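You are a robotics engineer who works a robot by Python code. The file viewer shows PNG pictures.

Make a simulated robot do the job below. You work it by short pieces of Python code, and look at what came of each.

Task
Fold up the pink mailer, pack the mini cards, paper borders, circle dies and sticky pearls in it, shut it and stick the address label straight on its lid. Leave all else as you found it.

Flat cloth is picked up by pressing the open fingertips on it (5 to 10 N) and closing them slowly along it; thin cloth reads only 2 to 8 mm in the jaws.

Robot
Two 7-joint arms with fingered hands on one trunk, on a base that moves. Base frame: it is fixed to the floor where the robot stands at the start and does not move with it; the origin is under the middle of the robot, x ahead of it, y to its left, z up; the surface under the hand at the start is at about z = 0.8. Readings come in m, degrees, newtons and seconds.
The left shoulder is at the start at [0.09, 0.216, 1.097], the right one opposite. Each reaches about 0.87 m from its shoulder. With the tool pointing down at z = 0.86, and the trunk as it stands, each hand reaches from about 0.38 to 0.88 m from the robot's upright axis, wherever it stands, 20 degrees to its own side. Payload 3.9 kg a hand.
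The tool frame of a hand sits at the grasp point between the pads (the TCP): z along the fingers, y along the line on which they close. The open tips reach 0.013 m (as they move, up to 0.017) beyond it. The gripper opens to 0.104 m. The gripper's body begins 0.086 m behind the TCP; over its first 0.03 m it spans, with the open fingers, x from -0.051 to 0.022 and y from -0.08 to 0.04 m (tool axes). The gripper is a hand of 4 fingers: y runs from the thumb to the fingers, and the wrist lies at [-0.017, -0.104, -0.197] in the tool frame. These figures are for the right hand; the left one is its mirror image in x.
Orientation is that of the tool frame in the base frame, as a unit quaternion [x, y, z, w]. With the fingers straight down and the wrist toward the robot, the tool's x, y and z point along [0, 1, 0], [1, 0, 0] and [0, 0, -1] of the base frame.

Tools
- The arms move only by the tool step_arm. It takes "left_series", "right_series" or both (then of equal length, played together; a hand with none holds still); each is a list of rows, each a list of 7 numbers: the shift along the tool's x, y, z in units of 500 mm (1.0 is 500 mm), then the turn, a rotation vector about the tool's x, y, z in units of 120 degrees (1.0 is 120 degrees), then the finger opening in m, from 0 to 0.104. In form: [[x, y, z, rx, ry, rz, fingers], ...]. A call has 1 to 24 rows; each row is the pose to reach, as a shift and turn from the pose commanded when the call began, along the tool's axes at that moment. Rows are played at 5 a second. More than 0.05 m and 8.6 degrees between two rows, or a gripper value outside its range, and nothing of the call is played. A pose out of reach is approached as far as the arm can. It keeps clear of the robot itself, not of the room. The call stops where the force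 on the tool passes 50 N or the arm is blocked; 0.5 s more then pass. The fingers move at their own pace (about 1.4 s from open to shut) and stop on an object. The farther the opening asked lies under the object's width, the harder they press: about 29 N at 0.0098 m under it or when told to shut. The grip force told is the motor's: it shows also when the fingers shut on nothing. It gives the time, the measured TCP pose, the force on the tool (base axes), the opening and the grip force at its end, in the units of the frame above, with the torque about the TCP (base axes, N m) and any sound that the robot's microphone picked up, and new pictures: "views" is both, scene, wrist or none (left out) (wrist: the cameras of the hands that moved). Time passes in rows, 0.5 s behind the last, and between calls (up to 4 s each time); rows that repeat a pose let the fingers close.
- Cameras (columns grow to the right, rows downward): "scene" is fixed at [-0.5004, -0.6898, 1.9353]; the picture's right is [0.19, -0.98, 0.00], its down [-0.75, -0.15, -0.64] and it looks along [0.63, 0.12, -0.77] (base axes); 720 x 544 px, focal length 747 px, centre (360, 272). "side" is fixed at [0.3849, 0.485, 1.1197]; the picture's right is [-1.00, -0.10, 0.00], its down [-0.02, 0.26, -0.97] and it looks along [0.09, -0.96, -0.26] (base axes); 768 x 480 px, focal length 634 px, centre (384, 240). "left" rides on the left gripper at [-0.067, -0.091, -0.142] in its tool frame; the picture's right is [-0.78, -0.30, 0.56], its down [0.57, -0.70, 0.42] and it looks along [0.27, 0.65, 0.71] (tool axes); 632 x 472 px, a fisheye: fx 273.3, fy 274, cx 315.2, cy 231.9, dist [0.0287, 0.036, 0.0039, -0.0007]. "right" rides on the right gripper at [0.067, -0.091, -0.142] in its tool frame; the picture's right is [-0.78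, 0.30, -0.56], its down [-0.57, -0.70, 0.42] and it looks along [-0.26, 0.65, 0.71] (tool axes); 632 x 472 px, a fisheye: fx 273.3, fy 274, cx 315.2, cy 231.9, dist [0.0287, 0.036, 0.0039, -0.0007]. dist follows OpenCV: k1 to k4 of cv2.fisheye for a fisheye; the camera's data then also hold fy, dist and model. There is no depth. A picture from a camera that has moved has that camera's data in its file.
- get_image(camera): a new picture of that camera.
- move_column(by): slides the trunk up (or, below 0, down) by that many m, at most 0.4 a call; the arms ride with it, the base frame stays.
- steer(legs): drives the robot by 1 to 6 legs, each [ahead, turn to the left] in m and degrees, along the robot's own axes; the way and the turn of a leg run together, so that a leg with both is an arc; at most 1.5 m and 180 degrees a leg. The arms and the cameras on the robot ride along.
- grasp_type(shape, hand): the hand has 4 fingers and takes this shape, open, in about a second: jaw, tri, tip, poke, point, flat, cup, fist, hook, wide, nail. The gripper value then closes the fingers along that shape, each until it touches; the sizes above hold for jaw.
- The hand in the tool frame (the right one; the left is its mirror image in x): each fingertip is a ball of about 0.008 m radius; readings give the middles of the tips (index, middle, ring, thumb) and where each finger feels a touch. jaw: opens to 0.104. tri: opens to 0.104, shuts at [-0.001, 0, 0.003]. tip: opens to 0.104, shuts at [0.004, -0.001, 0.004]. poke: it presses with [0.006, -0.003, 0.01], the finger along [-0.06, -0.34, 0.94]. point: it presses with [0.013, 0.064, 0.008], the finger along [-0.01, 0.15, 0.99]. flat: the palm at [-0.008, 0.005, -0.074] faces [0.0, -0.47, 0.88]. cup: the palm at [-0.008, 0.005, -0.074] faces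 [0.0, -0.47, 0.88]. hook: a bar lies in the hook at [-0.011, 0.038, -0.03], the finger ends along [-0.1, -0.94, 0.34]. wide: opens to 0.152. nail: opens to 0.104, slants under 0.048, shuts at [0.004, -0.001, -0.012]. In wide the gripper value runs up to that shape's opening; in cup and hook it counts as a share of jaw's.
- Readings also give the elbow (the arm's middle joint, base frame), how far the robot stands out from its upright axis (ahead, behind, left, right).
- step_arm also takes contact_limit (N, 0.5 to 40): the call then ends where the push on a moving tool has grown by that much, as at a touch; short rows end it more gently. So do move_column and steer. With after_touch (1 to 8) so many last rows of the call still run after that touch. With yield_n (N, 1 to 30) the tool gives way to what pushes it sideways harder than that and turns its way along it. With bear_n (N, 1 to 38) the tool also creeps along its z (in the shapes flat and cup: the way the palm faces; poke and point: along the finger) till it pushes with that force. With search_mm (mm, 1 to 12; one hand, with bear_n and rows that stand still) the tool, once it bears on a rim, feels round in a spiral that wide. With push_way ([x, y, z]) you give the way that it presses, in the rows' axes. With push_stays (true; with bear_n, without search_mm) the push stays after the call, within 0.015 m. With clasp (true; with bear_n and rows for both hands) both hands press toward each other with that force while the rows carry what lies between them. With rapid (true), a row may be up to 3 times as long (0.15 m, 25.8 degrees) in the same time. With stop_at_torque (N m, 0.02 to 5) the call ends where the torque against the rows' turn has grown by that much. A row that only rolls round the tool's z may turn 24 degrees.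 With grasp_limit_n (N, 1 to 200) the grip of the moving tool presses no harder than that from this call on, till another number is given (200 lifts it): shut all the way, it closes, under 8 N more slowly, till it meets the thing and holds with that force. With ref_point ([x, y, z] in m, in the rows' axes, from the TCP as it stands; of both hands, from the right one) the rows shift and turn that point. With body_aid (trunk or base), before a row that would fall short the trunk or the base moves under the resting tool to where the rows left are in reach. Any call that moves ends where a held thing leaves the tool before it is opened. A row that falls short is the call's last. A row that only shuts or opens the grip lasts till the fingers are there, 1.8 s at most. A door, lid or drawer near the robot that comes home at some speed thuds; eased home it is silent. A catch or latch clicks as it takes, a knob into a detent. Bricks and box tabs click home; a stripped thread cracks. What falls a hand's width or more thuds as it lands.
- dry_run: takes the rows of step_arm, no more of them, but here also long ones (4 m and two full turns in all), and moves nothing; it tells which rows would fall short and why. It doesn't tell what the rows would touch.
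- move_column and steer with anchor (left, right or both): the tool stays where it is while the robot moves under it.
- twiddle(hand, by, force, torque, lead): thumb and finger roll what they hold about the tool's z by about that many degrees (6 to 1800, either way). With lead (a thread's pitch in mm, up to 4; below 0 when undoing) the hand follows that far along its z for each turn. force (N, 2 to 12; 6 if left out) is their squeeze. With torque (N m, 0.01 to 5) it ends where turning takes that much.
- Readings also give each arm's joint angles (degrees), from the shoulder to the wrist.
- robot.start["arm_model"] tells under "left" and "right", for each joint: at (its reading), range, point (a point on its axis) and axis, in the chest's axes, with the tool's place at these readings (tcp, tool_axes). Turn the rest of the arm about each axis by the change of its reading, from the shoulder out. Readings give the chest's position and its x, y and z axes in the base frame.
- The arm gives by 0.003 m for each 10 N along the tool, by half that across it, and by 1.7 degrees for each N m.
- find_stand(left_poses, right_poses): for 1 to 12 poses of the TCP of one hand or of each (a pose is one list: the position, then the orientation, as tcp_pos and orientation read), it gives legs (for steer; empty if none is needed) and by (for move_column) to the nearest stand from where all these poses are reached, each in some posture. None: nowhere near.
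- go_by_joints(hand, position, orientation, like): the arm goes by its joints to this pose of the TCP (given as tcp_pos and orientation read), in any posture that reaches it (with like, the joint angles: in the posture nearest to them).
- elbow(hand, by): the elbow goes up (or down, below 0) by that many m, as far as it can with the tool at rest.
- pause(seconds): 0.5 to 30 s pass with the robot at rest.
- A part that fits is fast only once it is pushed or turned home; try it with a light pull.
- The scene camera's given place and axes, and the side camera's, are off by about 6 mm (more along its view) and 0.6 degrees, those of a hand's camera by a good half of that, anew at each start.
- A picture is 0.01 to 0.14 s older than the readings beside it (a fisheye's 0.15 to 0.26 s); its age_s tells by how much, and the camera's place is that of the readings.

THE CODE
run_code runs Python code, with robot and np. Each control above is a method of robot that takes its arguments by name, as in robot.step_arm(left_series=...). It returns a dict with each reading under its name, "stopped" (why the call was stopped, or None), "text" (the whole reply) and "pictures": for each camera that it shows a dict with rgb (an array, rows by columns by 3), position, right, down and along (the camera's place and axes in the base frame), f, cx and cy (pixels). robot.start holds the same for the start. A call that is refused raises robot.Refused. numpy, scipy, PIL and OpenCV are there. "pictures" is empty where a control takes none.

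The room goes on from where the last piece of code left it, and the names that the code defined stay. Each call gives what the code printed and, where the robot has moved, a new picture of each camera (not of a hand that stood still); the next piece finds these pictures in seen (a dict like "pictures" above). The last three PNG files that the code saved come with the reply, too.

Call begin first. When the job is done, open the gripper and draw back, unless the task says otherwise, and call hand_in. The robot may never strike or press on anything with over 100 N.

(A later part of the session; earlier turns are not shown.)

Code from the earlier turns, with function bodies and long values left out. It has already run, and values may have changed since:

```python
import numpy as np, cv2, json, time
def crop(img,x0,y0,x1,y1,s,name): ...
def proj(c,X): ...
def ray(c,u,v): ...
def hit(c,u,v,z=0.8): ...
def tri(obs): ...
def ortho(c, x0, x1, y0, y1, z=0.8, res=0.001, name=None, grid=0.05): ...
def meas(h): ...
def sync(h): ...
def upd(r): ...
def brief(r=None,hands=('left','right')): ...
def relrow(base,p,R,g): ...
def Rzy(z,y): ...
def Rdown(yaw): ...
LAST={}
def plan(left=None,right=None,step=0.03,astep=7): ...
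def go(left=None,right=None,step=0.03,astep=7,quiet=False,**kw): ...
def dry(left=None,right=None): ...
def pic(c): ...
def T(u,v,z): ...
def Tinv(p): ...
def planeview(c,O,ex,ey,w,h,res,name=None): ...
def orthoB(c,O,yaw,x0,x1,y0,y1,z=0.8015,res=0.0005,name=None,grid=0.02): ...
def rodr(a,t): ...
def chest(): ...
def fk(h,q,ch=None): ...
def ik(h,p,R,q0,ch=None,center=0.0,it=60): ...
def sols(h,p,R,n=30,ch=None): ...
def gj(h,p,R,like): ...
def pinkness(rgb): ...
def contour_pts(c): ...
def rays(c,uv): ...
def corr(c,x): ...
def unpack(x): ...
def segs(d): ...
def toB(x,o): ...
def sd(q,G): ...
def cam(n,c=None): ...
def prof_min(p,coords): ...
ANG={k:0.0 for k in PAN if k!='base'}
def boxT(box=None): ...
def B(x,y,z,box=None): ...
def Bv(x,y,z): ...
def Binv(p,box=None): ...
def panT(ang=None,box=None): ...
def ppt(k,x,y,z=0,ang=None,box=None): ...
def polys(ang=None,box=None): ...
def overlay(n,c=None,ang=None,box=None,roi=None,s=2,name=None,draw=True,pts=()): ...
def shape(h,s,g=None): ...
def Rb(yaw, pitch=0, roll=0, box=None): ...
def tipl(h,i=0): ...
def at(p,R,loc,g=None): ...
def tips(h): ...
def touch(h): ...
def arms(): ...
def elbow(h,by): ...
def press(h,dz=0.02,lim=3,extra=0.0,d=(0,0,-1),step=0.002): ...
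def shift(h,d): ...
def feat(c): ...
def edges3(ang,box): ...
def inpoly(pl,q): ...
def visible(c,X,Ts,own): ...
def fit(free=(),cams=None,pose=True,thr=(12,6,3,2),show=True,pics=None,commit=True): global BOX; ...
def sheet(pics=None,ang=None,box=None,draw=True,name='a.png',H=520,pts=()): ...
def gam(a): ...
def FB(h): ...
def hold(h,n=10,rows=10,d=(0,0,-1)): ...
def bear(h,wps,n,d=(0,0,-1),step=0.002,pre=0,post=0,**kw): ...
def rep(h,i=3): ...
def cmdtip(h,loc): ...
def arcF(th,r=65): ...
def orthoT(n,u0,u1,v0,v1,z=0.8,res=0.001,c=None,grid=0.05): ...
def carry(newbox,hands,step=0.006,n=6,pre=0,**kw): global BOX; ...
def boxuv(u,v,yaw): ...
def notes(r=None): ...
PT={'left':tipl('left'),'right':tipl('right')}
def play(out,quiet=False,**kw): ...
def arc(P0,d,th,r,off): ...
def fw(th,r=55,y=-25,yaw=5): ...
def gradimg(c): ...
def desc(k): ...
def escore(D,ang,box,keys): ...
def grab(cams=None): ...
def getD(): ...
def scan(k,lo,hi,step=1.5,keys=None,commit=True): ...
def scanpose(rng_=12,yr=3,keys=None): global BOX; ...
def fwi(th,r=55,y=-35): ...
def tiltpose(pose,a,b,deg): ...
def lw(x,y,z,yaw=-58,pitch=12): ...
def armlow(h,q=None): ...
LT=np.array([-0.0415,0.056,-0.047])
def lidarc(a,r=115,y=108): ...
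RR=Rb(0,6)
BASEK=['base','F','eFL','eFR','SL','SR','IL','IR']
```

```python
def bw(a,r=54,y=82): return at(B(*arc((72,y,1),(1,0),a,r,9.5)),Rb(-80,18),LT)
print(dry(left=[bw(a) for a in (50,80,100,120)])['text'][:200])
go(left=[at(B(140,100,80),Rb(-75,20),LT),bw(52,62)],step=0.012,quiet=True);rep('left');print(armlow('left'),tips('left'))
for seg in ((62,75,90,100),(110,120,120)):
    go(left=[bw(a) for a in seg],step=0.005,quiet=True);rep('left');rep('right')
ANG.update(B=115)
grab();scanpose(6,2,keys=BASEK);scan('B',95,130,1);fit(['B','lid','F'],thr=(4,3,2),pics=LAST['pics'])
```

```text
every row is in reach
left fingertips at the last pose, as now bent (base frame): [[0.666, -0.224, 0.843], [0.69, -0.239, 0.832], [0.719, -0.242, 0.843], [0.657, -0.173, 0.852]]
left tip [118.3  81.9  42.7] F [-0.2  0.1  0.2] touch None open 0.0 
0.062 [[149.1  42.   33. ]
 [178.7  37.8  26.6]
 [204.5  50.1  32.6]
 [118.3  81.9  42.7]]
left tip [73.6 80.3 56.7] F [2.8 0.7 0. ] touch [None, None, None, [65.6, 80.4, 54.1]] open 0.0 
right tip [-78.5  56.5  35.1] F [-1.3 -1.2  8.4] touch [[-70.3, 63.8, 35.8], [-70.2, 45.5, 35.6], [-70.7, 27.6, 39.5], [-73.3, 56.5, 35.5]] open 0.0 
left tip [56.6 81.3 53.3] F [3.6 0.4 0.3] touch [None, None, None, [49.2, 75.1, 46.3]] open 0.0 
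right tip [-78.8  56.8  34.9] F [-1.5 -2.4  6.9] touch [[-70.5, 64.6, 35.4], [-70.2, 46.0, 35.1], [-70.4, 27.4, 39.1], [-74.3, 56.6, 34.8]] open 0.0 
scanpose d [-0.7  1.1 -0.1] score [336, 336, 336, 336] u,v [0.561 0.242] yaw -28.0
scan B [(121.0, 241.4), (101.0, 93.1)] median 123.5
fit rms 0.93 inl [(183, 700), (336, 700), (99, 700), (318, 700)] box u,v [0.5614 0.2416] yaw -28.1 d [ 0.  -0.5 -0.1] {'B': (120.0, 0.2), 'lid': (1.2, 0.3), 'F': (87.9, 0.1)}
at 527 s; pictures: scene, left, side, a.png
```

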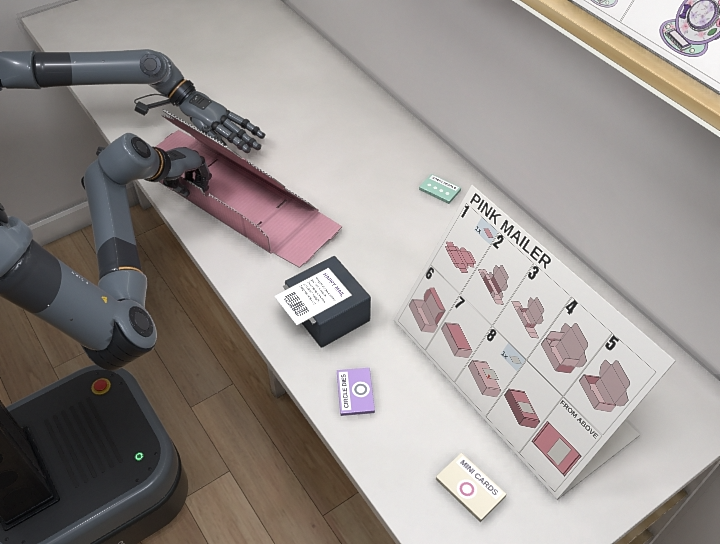

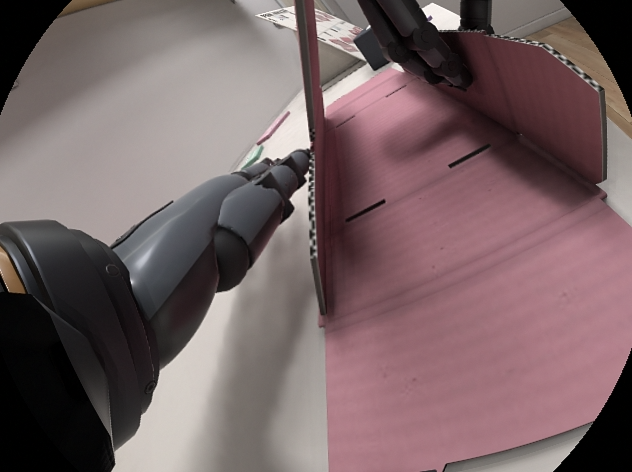

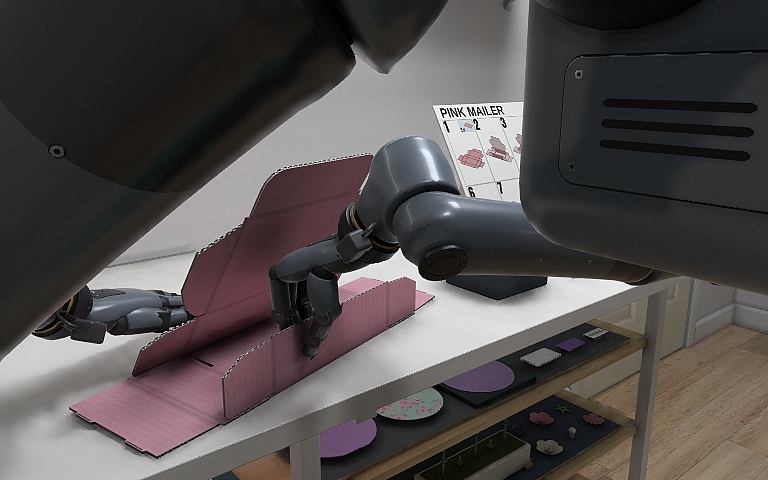

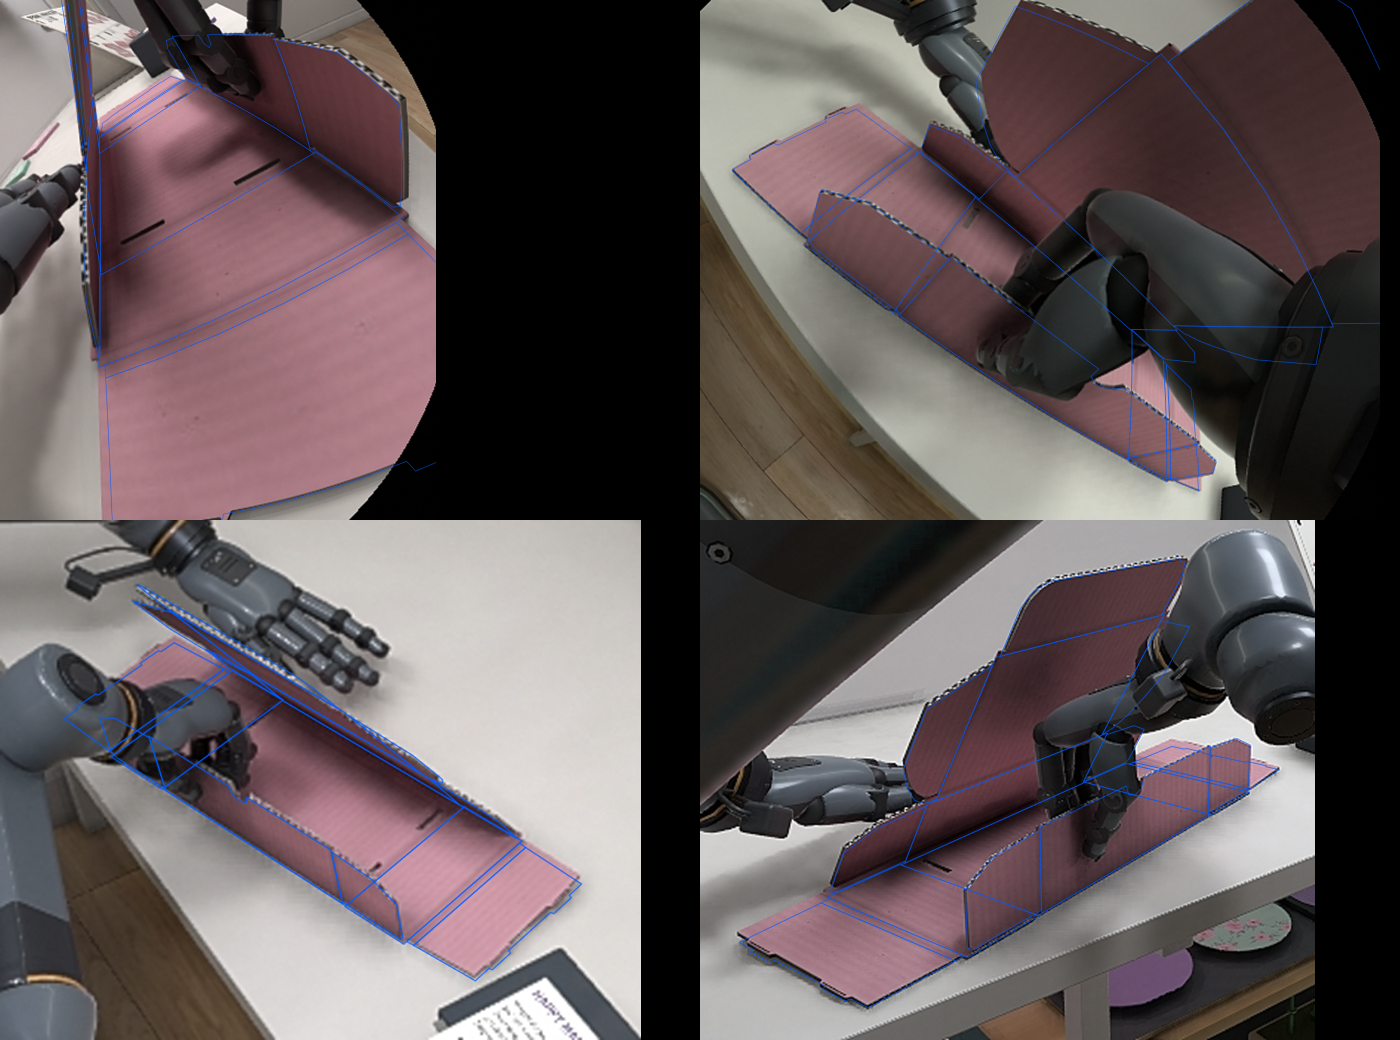

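```python
go(left=[bw(a) for a in (110,95,80,70)],step=0.008,quiet=True);rep('left')
ANG.update(B=89)
grab();scan('B',75,105,1);fit(['B','lid','F'],thr=(4,3,2),pics=LAST['pics'],show=False)
```

```text
left tip [100.   81.1  49.2] F [0.7 0.2 1.1] touch None open 0.0 
scan B [(81.0, 279.8), (95.0, 125.1)] median 130.1
fit rms 0.85 inl [(571, 674), (549, 700), (161, 700), (445, 700)] box u,v [0.5607 0.241 ] yaw -28.2 d [-0.9  0.1 -0.1] {'B': (81.3, 0.2), 'lid': (-1.1, 0.2), 'F': (89.5, 0.1)}
at 529 s; pictures: scene, left, side
```

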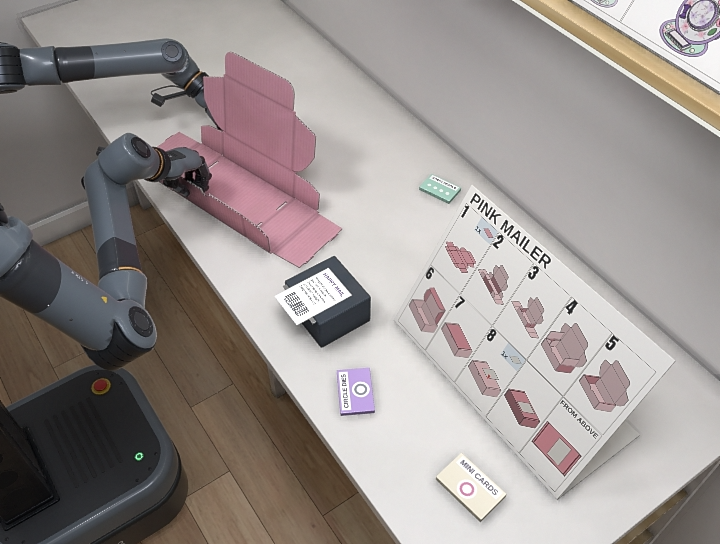

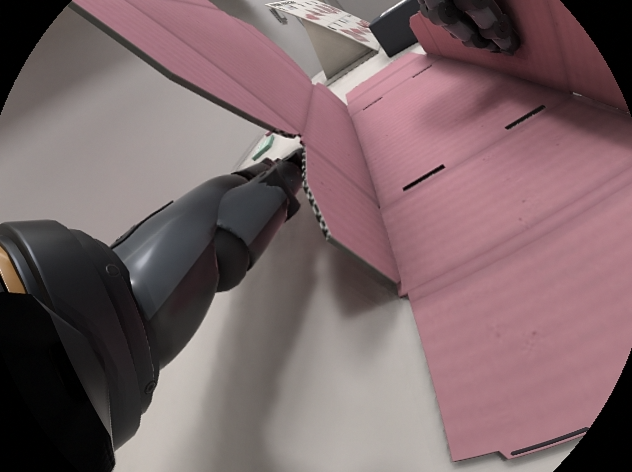

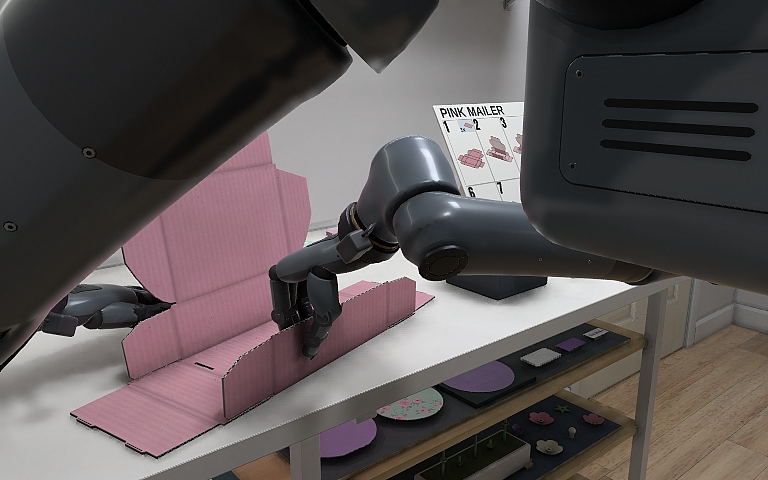

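```python
go(left=[bw(a) for a in (85,100,112,120,126,126)],step=0.005,quiet=True);rep('left')
upd(robot.pause(seconds=6))
go(left=[bw(a) for a in (115,100,85,75)],step=0.008,quiet=True);rep('left')
ANG.update(B=89)
grab();scan('B',75,105,1);fit(['B','lid','F'],thr=(4,3,2),pics=LAST['pics'],show=False)
```

```text
left tip [50.4 82.  50.6] F [1.6 0.8 1.8] touch [None, None, None, [41.4, 75.3, 43.7]] open 0.0 
left tip [96.3 81.9 47.5] F [ 0.6  0.6 -0.5] touch None open 0.0 
scan B [(101.0, 294.7), (75.0, 111.8)] median 151.5
fit rms 0.96 inl [(469, 700), (430, 700), (160, 700), (456, 700)] box u,v [0.5587 0.2408] yaw -28.9 d [-1.6  1.2 -0.8] {'B': (99.2, 0.1), 'lid': (0.6, 0.2), 'F': (92.3, 0.1)}
at 541 s; pictures: scene, left, side
```

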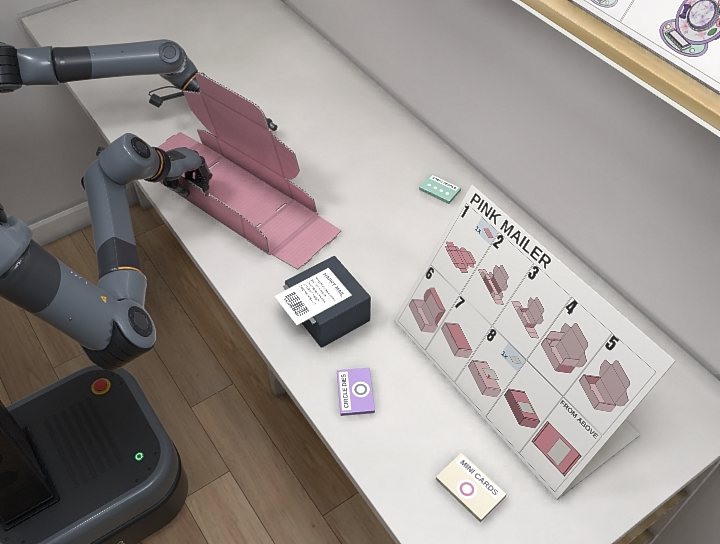

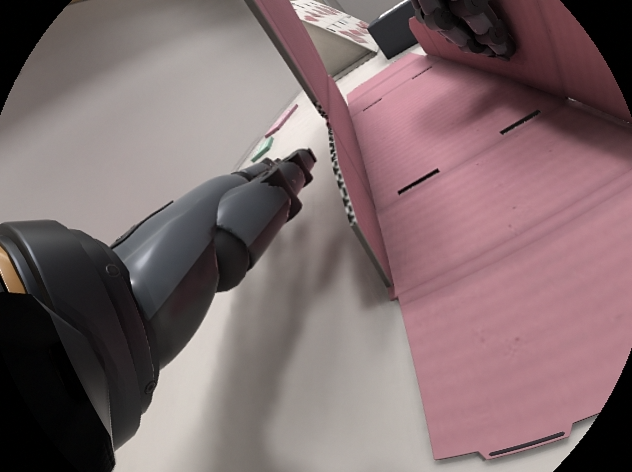

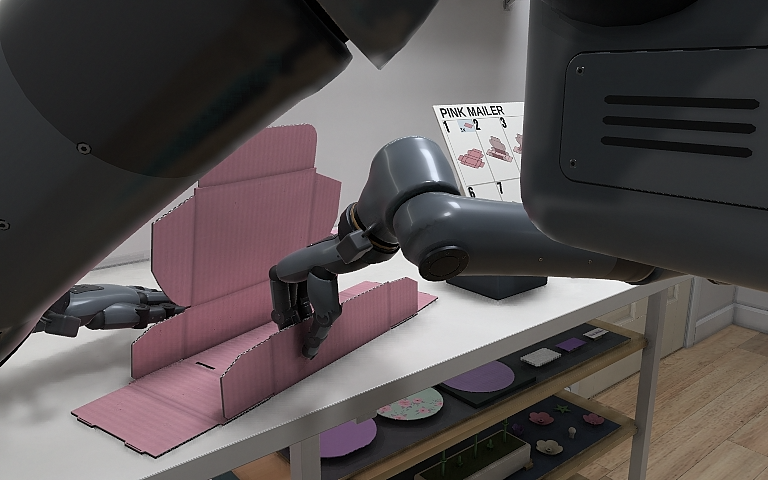

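```python
LR=np.array([0.039,0.097,-0.024])
def lb(a,r=160,y=85): return at(B(*arc((72,y,1),(1,0),a,r,-8)),Rb(-62,15),LR)
w=[at(B(115,215,70),Rb(-75,18),LT),at(B(100,235,160),Rb(-70,15),LT),lb(108,y=200),lb(108)]
print(dry(left=w+[lb(a) for a in (90,70,55)])['text'][:200])
go(left=w,step=0.02,quiet=True);rep('left',2)
go(left=[lb(a) for a in (98,88,78,68,58)],step=0.008,quiet=True);rep('left',2)
upd(robot.pause(seconds=4))
ANG.update(B=65,lid=-12)
grab();scan('B',50,85,1,keys=['B','eBL','eBR']);scan('lid',-30,5,1);fit(['B','lid','F'],thr=(4,3,2),pics=LAST['pics'],show=False)
go(left=[lb(a) for a in (70,85,100,108)],step=0.012,quiet=True);rep('left',2)
ANG.update(B=90,lid=0)
grab();scan('B',75,105,1);fit(['B','lid','F'],thr=(4,3,2),pics=LAST['pics'],show=False)
```

```text
every row is in reach
left fingertips at the last pose, as now bent (base frame): [[0.691, -0.218, 0.937], [0.719, -0.228, 0.93], [0.747, -0.22, 0.938], [0.667, -0.173, 0.948]]
left tip [ 15.8  83.9 150.3] F [0.5 0.2 0.3] touch None open 0.0 
left tip [149.3  86.1 140.8] F [-0.1  0.2  0.1] touch None open 0.0 
scan B [(61.0, 107.2)] median 96.7
scan lid [(-3.0, 186.9), (-22.0, 89.0), (-30.0, 84.6)] median 93.0
fit rms 0.87 inl [(310, 700), (525, 700), (178, 700), (463, 700)] box u,v [0.5603 0.2406] yaw -29.1 d [ 1.  -1.2 -0.1] {'B': (63.2, 0.4), 'lid': (-5.9, 0.5), 'F': (91.4, 0.2)}
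left tip [ 14.3  84.  152.3] F [-0.9  0.   0. ] touch None open 0.0 
scan B [(75.0, 148.2), (105.0, 95.7)] median 108.5
fit rms 0.92 inl [(76, 700), (382, 700), (107, 700), (427, 700)] box u,v [0.5607 0.24  ] yaw -29.1 d [-0.1 -0.7 -0. ] {'B': (65.8, 0.5), 'lid': (7.9, 0.9), 'F': (91.5, 0.2)}
at 559 s; pictures: scene, left, side
```

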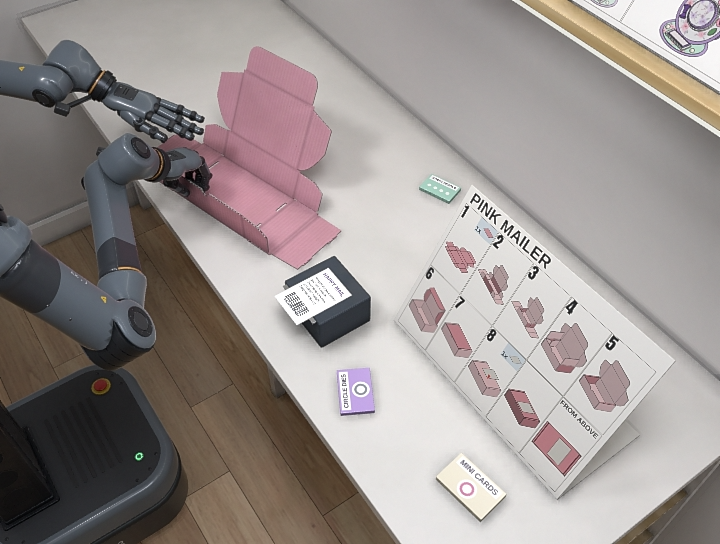

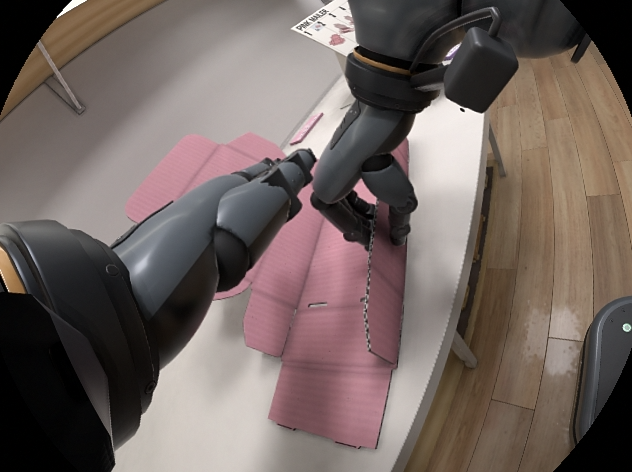

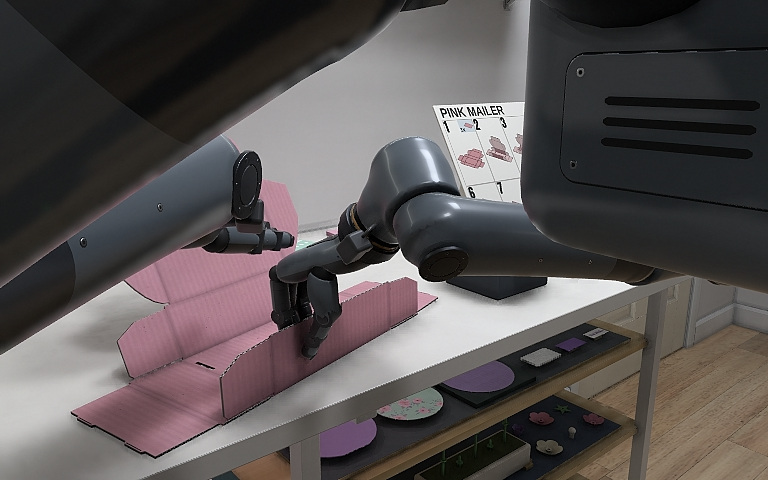

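```python
ANG.update(B=70,lid=0)
go(left=[lb(108,y=215),at(B(60,250,120),Rb(-75,18),LT),at(B(135,230,60),Rb(-80,18),LT),at(B(135,100,45),Rb(-80,18),LT),bw(55)],step=0.02,quiet=True);rep('left')
def pushB(a,sec):
    go(left=[bw(t) for t in (70,85,100,112,a,a)],step=0.005,quiet=True);rep('left')
    upd(robot.pause(seconds=sec))
    go(left=[bw(t) for t in (112,100,85,70)],step=0.008,quiet=True)
    grab();scan('B',65,110,1);fit(['B','lid','F'],thr=(4,3,2),pics=LAST['pics'],show=False)
pushB(120,4)
```

```text
left tip [111.2  80.4  38.3] F [ 0.1 -0.   0.2] touch None open 0.0 
left tip [56.9 83.8 53.6] F [ 3.   0.1 -0.4] touch [None, None, None, [49.2, 85.0, 47.1]] open 0.0 
scan B [(90.0, 265.1), (104.0, 136.8), (72.0, 135.6)] median 136.0
fit rms 1.03 inl [(312, 700), (524, 700), (171, 700), (442, 700)] box u,v [0.5597 0.2411] yaw -29.3 d [ 0.1  1.5 -0.2] {'B': (92.2, 0.2), 'lid': (-4.8, 0.2), 'F': (91.4, 0.2)}
at 575 s; pictures: scene, left, side
```

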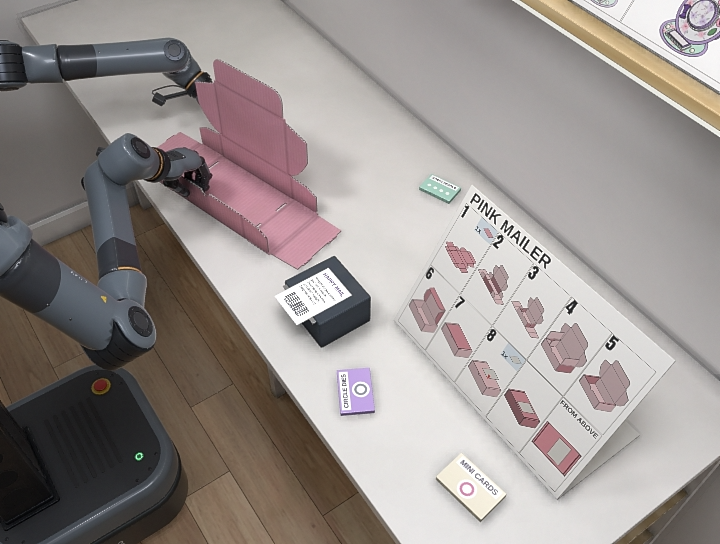

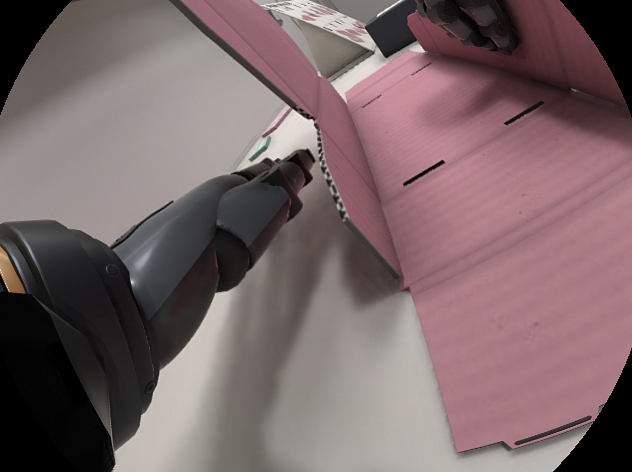

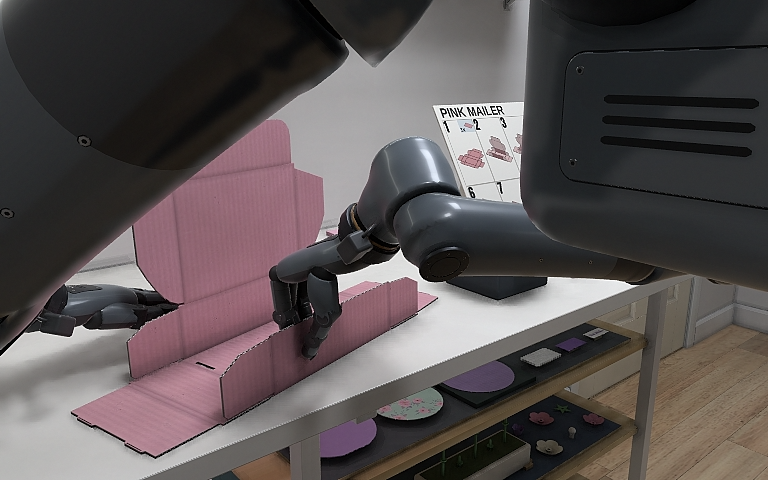

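```python
go(left=[at(B(115,225,70),Rb(-80,18),LT),at(B(90,290,130),Rb(-80,18),LT)],step=0.02,quiet=True)
shape('left','point');go(left=[(None,None,0.104)]*3,quiet=True);PT['left']=tipl('left');print(PT)
def earpos(k,a,r=50,z=42,off=7.5):
    sx=1 if k[1]=='B' else -1;sy=1 if k[2]=='L' else -1;t=np.radians(a)
    d=np.array([-sx*np.sin(t),sy*np.cos(t)]);n=np.array([sx*np.cos(t),sy*np.sin(t)])
    q=np.array([72*sx,105*sy])+r*d+off*n;return np.array([q[0],q[1],z])
def earw(k,a,**kw):
    h='left' if k[2]=='L' else 'right';sy=1 if k[2]=='L' else -1
    yaw=np.interp(a,[0,60,115],[85,70,55]) if k[1]=='B' else np.interp(a,[0,115],[75,80])
    return at(B(*earpos(k,a,**kw)),Rb(-sy*yaw,20),PT[h])
w=[at(B(92,215,90),Rb(-85,20),PT['left']),at(B(92,200,42),Rb(-85,20),PT['left']),earw('eBL',-12,r=54)]
print(dry(left=w+[earw('eBL',a) for a in (30,60,90,120)])['text'][:200])
go(left=w,step=0.015,quiet=True);rep('left',0);print(armlow('left'))
for seg in ((0,15,30,45,60),(75,90,105,118,118)):
    go(left=[earw('eBL',a) for a in seg],step=0.006,quiet=True);rep('left',0)
upd(robot.pause(seconds=3))
grab();ANG['eBL']=115;scan('eBL',80,135,1.5);sheet()
```

```text
left point [[-0.0133, 0.0639, -0.0007], [0.0108, -0.0071, -0.0536], [0.0309, -0.0106, -0.0574], [-0.0196, 0.0326, -0.0282]] 0.0
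{'left': array([-0.0126,  0.0629, -0.0006]), 'right': array([ 0.0139,  0.0634, -0.0002])}
every row is in reach
left fingertips at the last pose, as now bent (base frame): [[0.633, -0.156, 0.841], [0.648, -0.069, 0.87], [0.667, -0.062, 0.874], [0.623, -0.116, 0.854]]
left tip [ 91.3 155.5  41.1] F [0.2 0.6 0.4] touch None open 0.0961 
0.097
left tip [ 31.7 137.6  40.7] F [ 0.8  0.6 -0.6] touch [[29.9, 128.6, 37.2], None, None, None] open 0.0961 
left tip [23.7 89.1 40. ] F [-0.7  1.8 -0.2] touch [[23.6, 80.3, 37.1], None, None, None] open 0.0 
scan eBL [(122.0, 28.6), (108.5, 17.8), (101.0, 15.9)] median 17.0
at 592 s; pictures: scene, left, side, a.png
```

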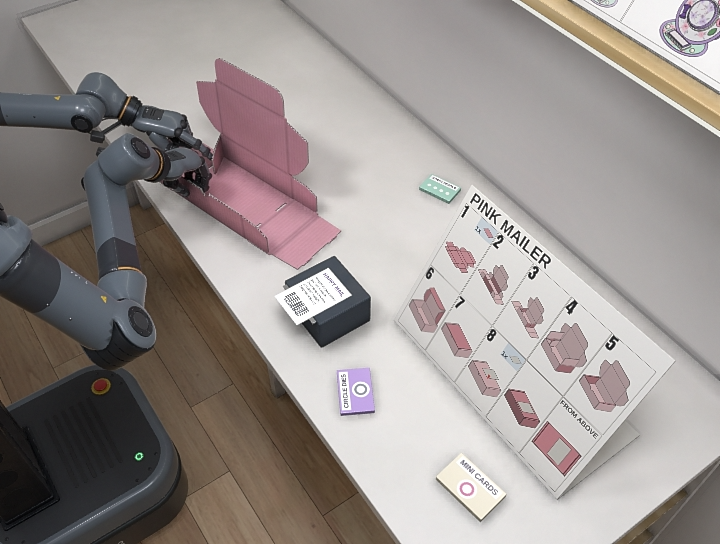

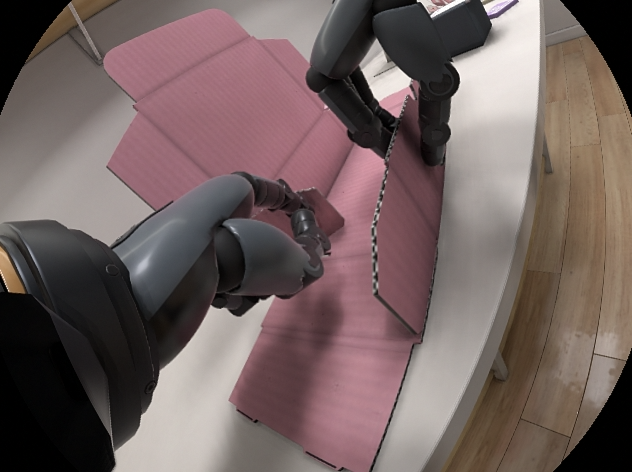

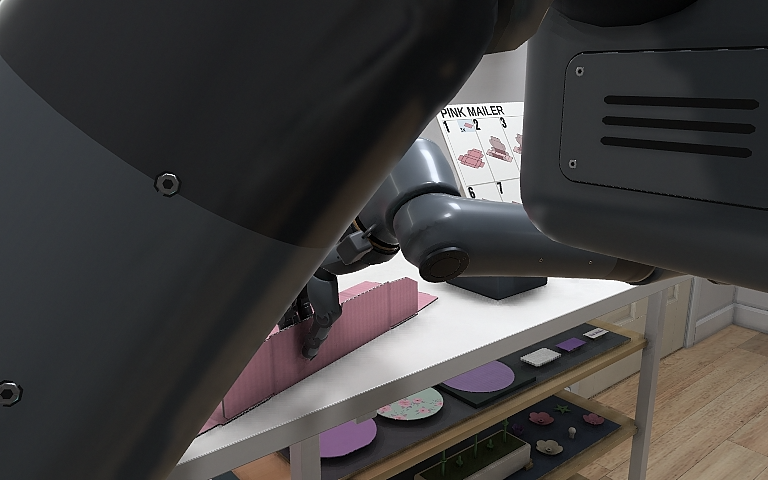

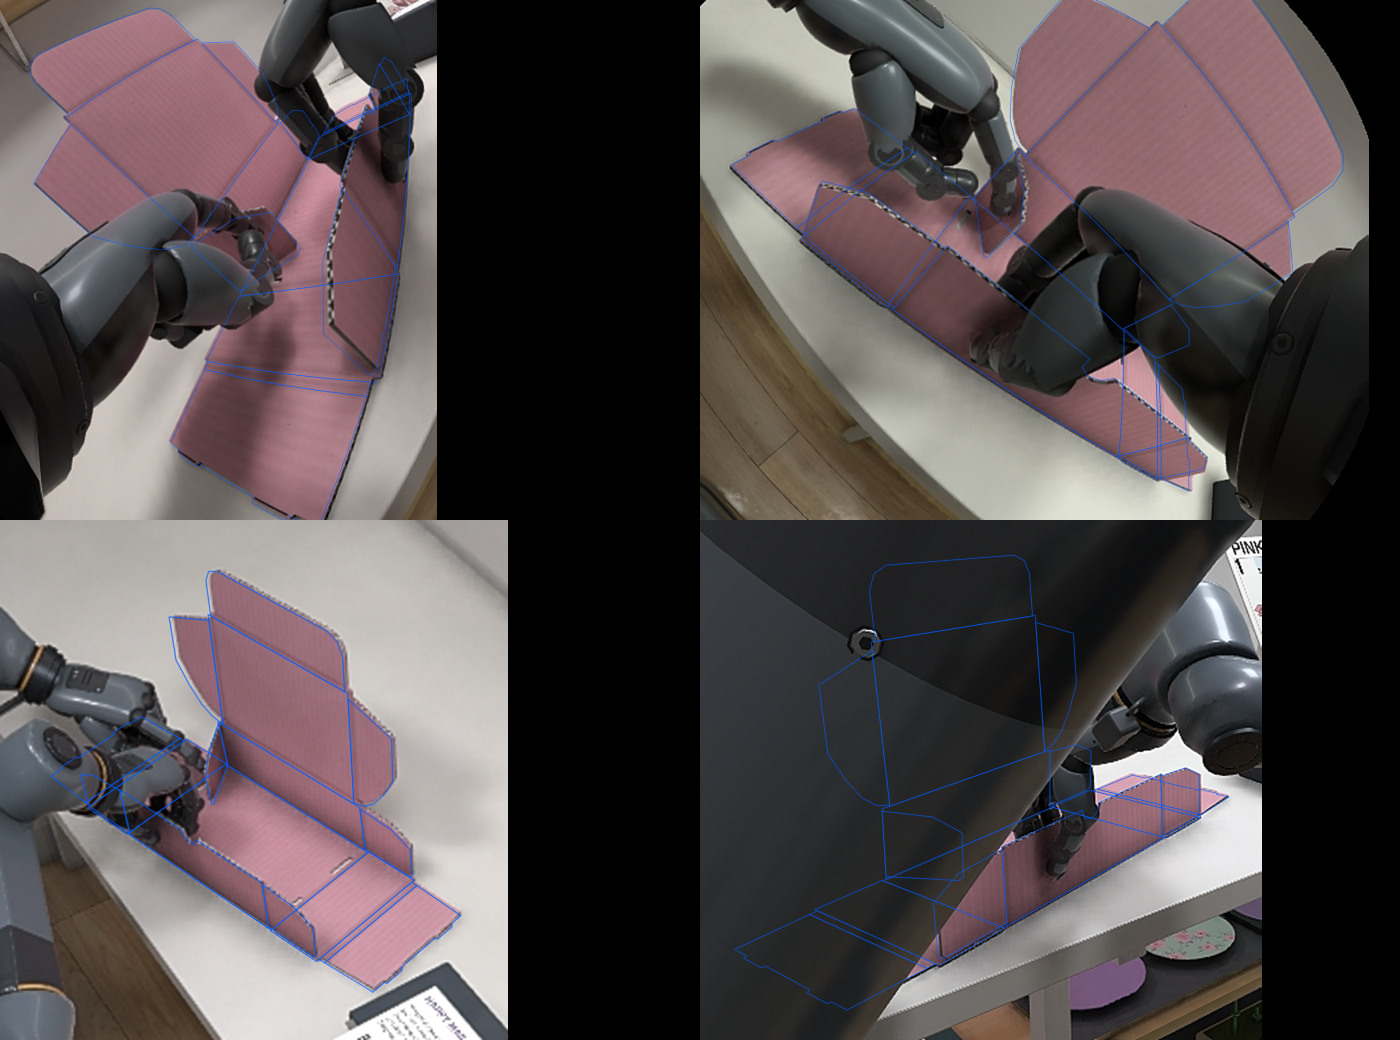

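```python
go(left=[earw('eBL',a) for a in (105,90,75,62)],step=0.008,quiet=True)
go(left=[at(B(10,190,75),Rb(-70,20),PT['left']),at(B(-20,230,110),Rb(-70,20),PT['left'])],step=0.02,quiet=True)
def repinch(y,h='right',z=40,n=7):
    go(**{h:[(None,None,g) for g in (0.01,0.025,0.035)]},quiet=True)
    R=Rb(0,5)
    go(**{h:[(B(-72,y,z+4),R,0.035),(B(-72,y,z),R,0.035)]},step=0.012,quiet=True)
    go(**{h:[(None,None,0.0)]*3},grasp_limit_n=22,quiet=True)
    if n: hold(h,n)
repinch(-15)
grab();scan('eBL',65,125,1.5);fit(['B','lid','F','eBL','eFL'],thr=(4,3,2),pics=LAST['pics'])
```

```text
hold right [-0.7 -0.8  7.7] [-64.6  -9.4  33.8] [[-69.6, -8.2, 34.4], [-70.3, -26.4, 33.9], [-70.9, -44.7, 36.0], [-73.6, -17.0, 34.7]] None
scan eBL [(96.5, 31.9)] median 25.8
fit rms 0.81 inl [(378, 700), (569, 700), (164, 700), (578, 700)] box u,v [0.5623 0.2368] yaw -32.5 d [-1.2 -4.9 -3.2] {'B': (86.8, 0.2), 'lid': (-0.1, 0.3), 'F': (90.3, 0.1), 'eBL': (87.7, 0.3), 'eFL': (-3.3, 0.2)}
at 604 s; pictures: scene, right, left, side, a.png
```

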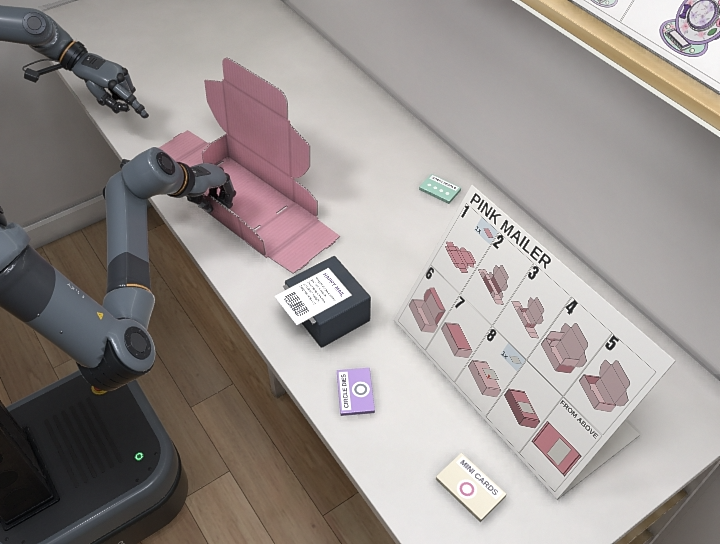

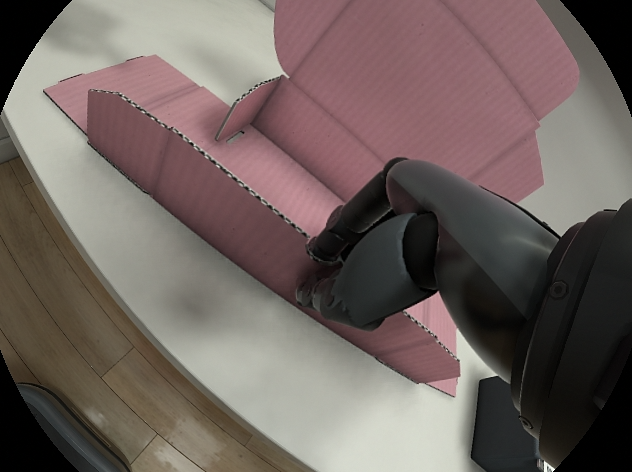

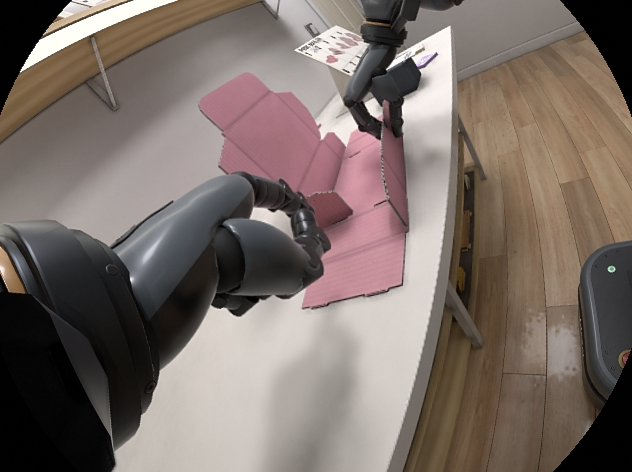

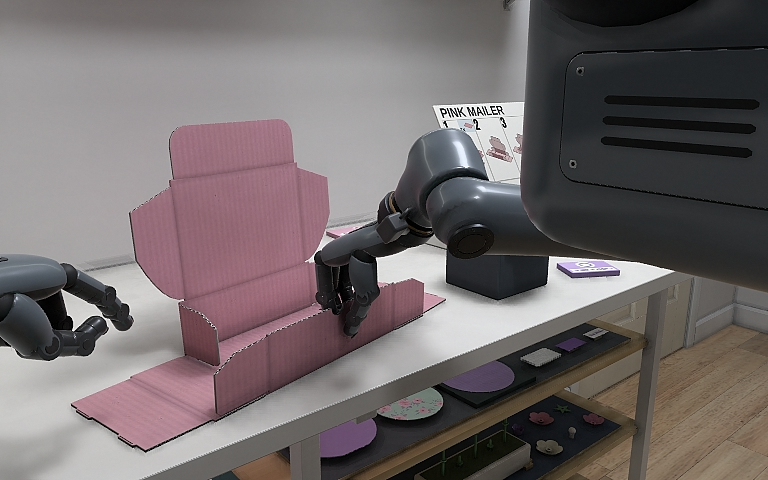

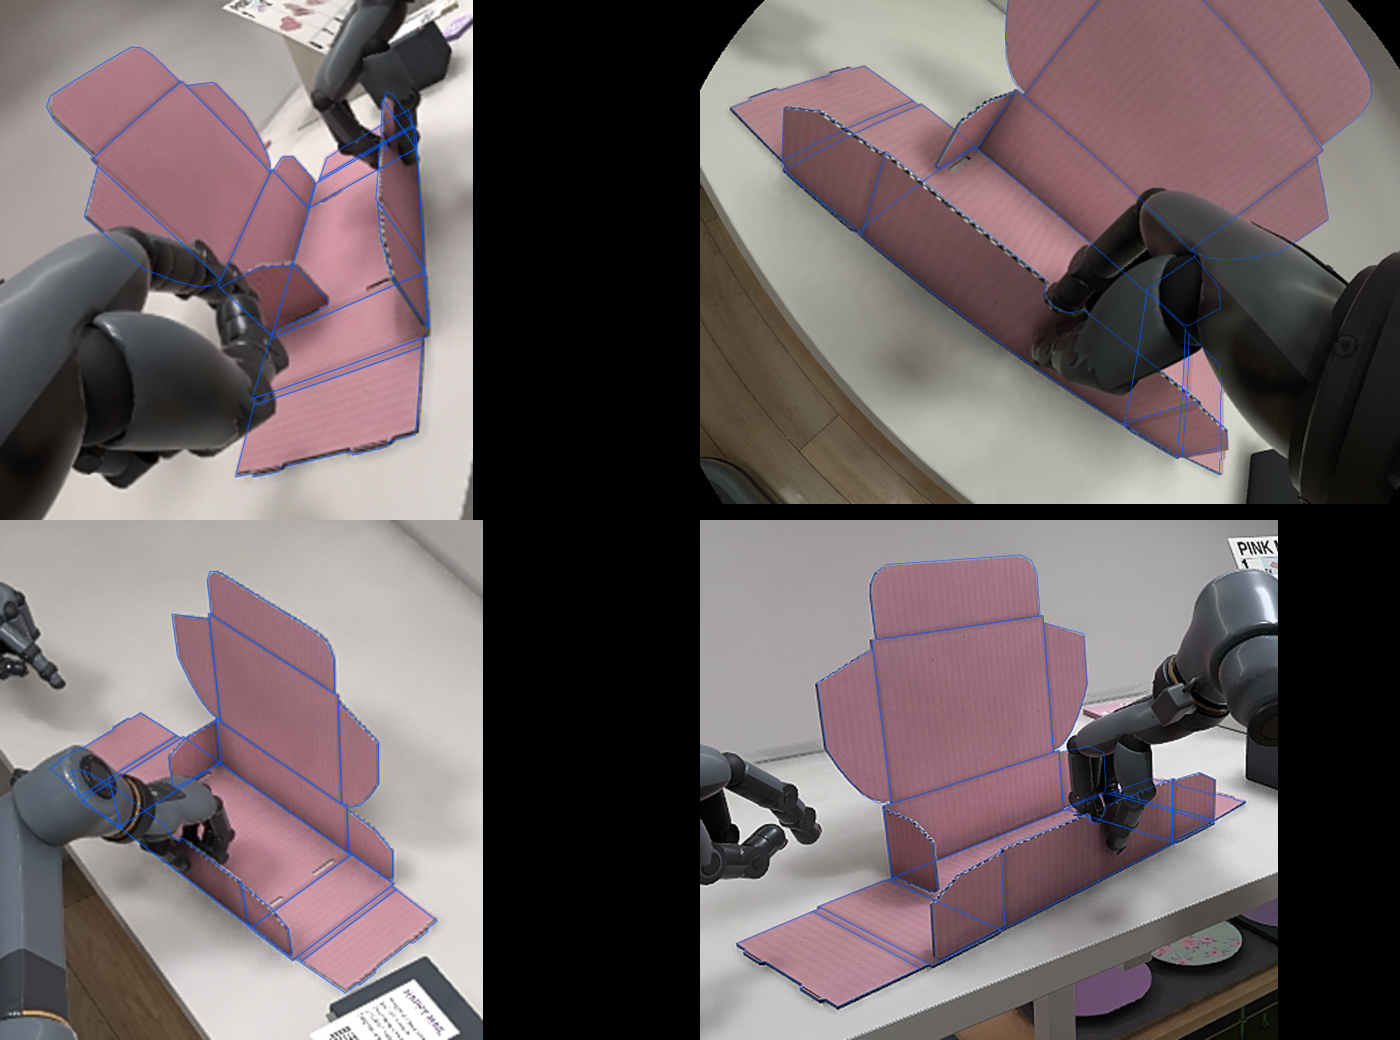

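```python
ANG['eFL']=0
w=[at(B(-95,210,105),Rb(-75,20),PT['left']),at(B(-95,175,60),Rb(-75,20),PT['left']),earw('eFL',-15,r=54)]
print(dry(left=w+[earw('eFL',a) for a in (30,60,90,120)])['text'][:200])
go(left=w,step=0.015,quiet=True);rep('left',0);print(armlow('left'))
for seg in ((0,15,30,45,60),(75,90,105,119,119)):
    go(left=[earw('eFL',a) for a in seg],step=0.006,quiet=True);rep('left',0)
upd(robot.pause(seconds=4))
go(left=[earw('eFL',a) for a in (105,90,75,62)],step=0.008,quiet=True)
go(left=[at(B(-40,190,75),Rb(-70,20),PT['left']),at(B(-20,230,110),Rb(-70,20),PT['left'])],step=0.02,quiet=True)
ANG['eFL']=90
grab();fit(['B','F'],thr=(6,4,3,2),pics=LAST['pics'],show=False);scan('eFL',65,125,1.5);fit(['B','lid','F','eBL','eFL'],thr=(4,3,2),pics=LAST['pics'])
```

```text
every row is in reach
left fingertips at the last pose, as now bent (base frame): [[0.592, -0.137, 0.841], [0.647, -0.068, 0.87], [0.666, -0.071, 0.873], [0.602, -0.098, 0.854]]
left tip [-94.1 152.8  42. ] F [ 0.   0.1 -0.1] touch None open 0.0 
0.099
left tip [-33.  138.3  38.5] F [-0.1 -0.4 -0.7] touch [[-27.8, 130.2, 38.0], None, None, None] open 0.0 
left tip [-26.2  89.2  38. ] F [ 0.1  1.6 -1.7] touch [[-30.1, 80.8, 35.0], None, None, None] open 0.0 
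fit rms 0.78 inl [(370, 700), (518, 700), (158, 700), (571, 700)] box u,v [0.5629 0.2364] yaw -33.0 d [ 0.2 -0.7 -0.4] {'B': (86.6, 0.1), 'F': (87.8, 0.2)}
scan eFL [(90.5, 41.4), (65.0, 27.5), (125.0, 21.9)] median 28.0
fit rms 0.80 inl [(370, 700), (538, 700), (158, 700), (571, 700)] box u,v [0.5628 0.2364] yaw -33.0 d [-0.1  0.1 -0.1] {'B': (86.5, 0.2), 'lid': (-0.1, 0.3), 'F': (89.6, 0.2), 'eBL': (87.6, 0.2), 'eFL': (87.5, 0.5)}
at 621 s; pictures: scene, left, side, a.png
```

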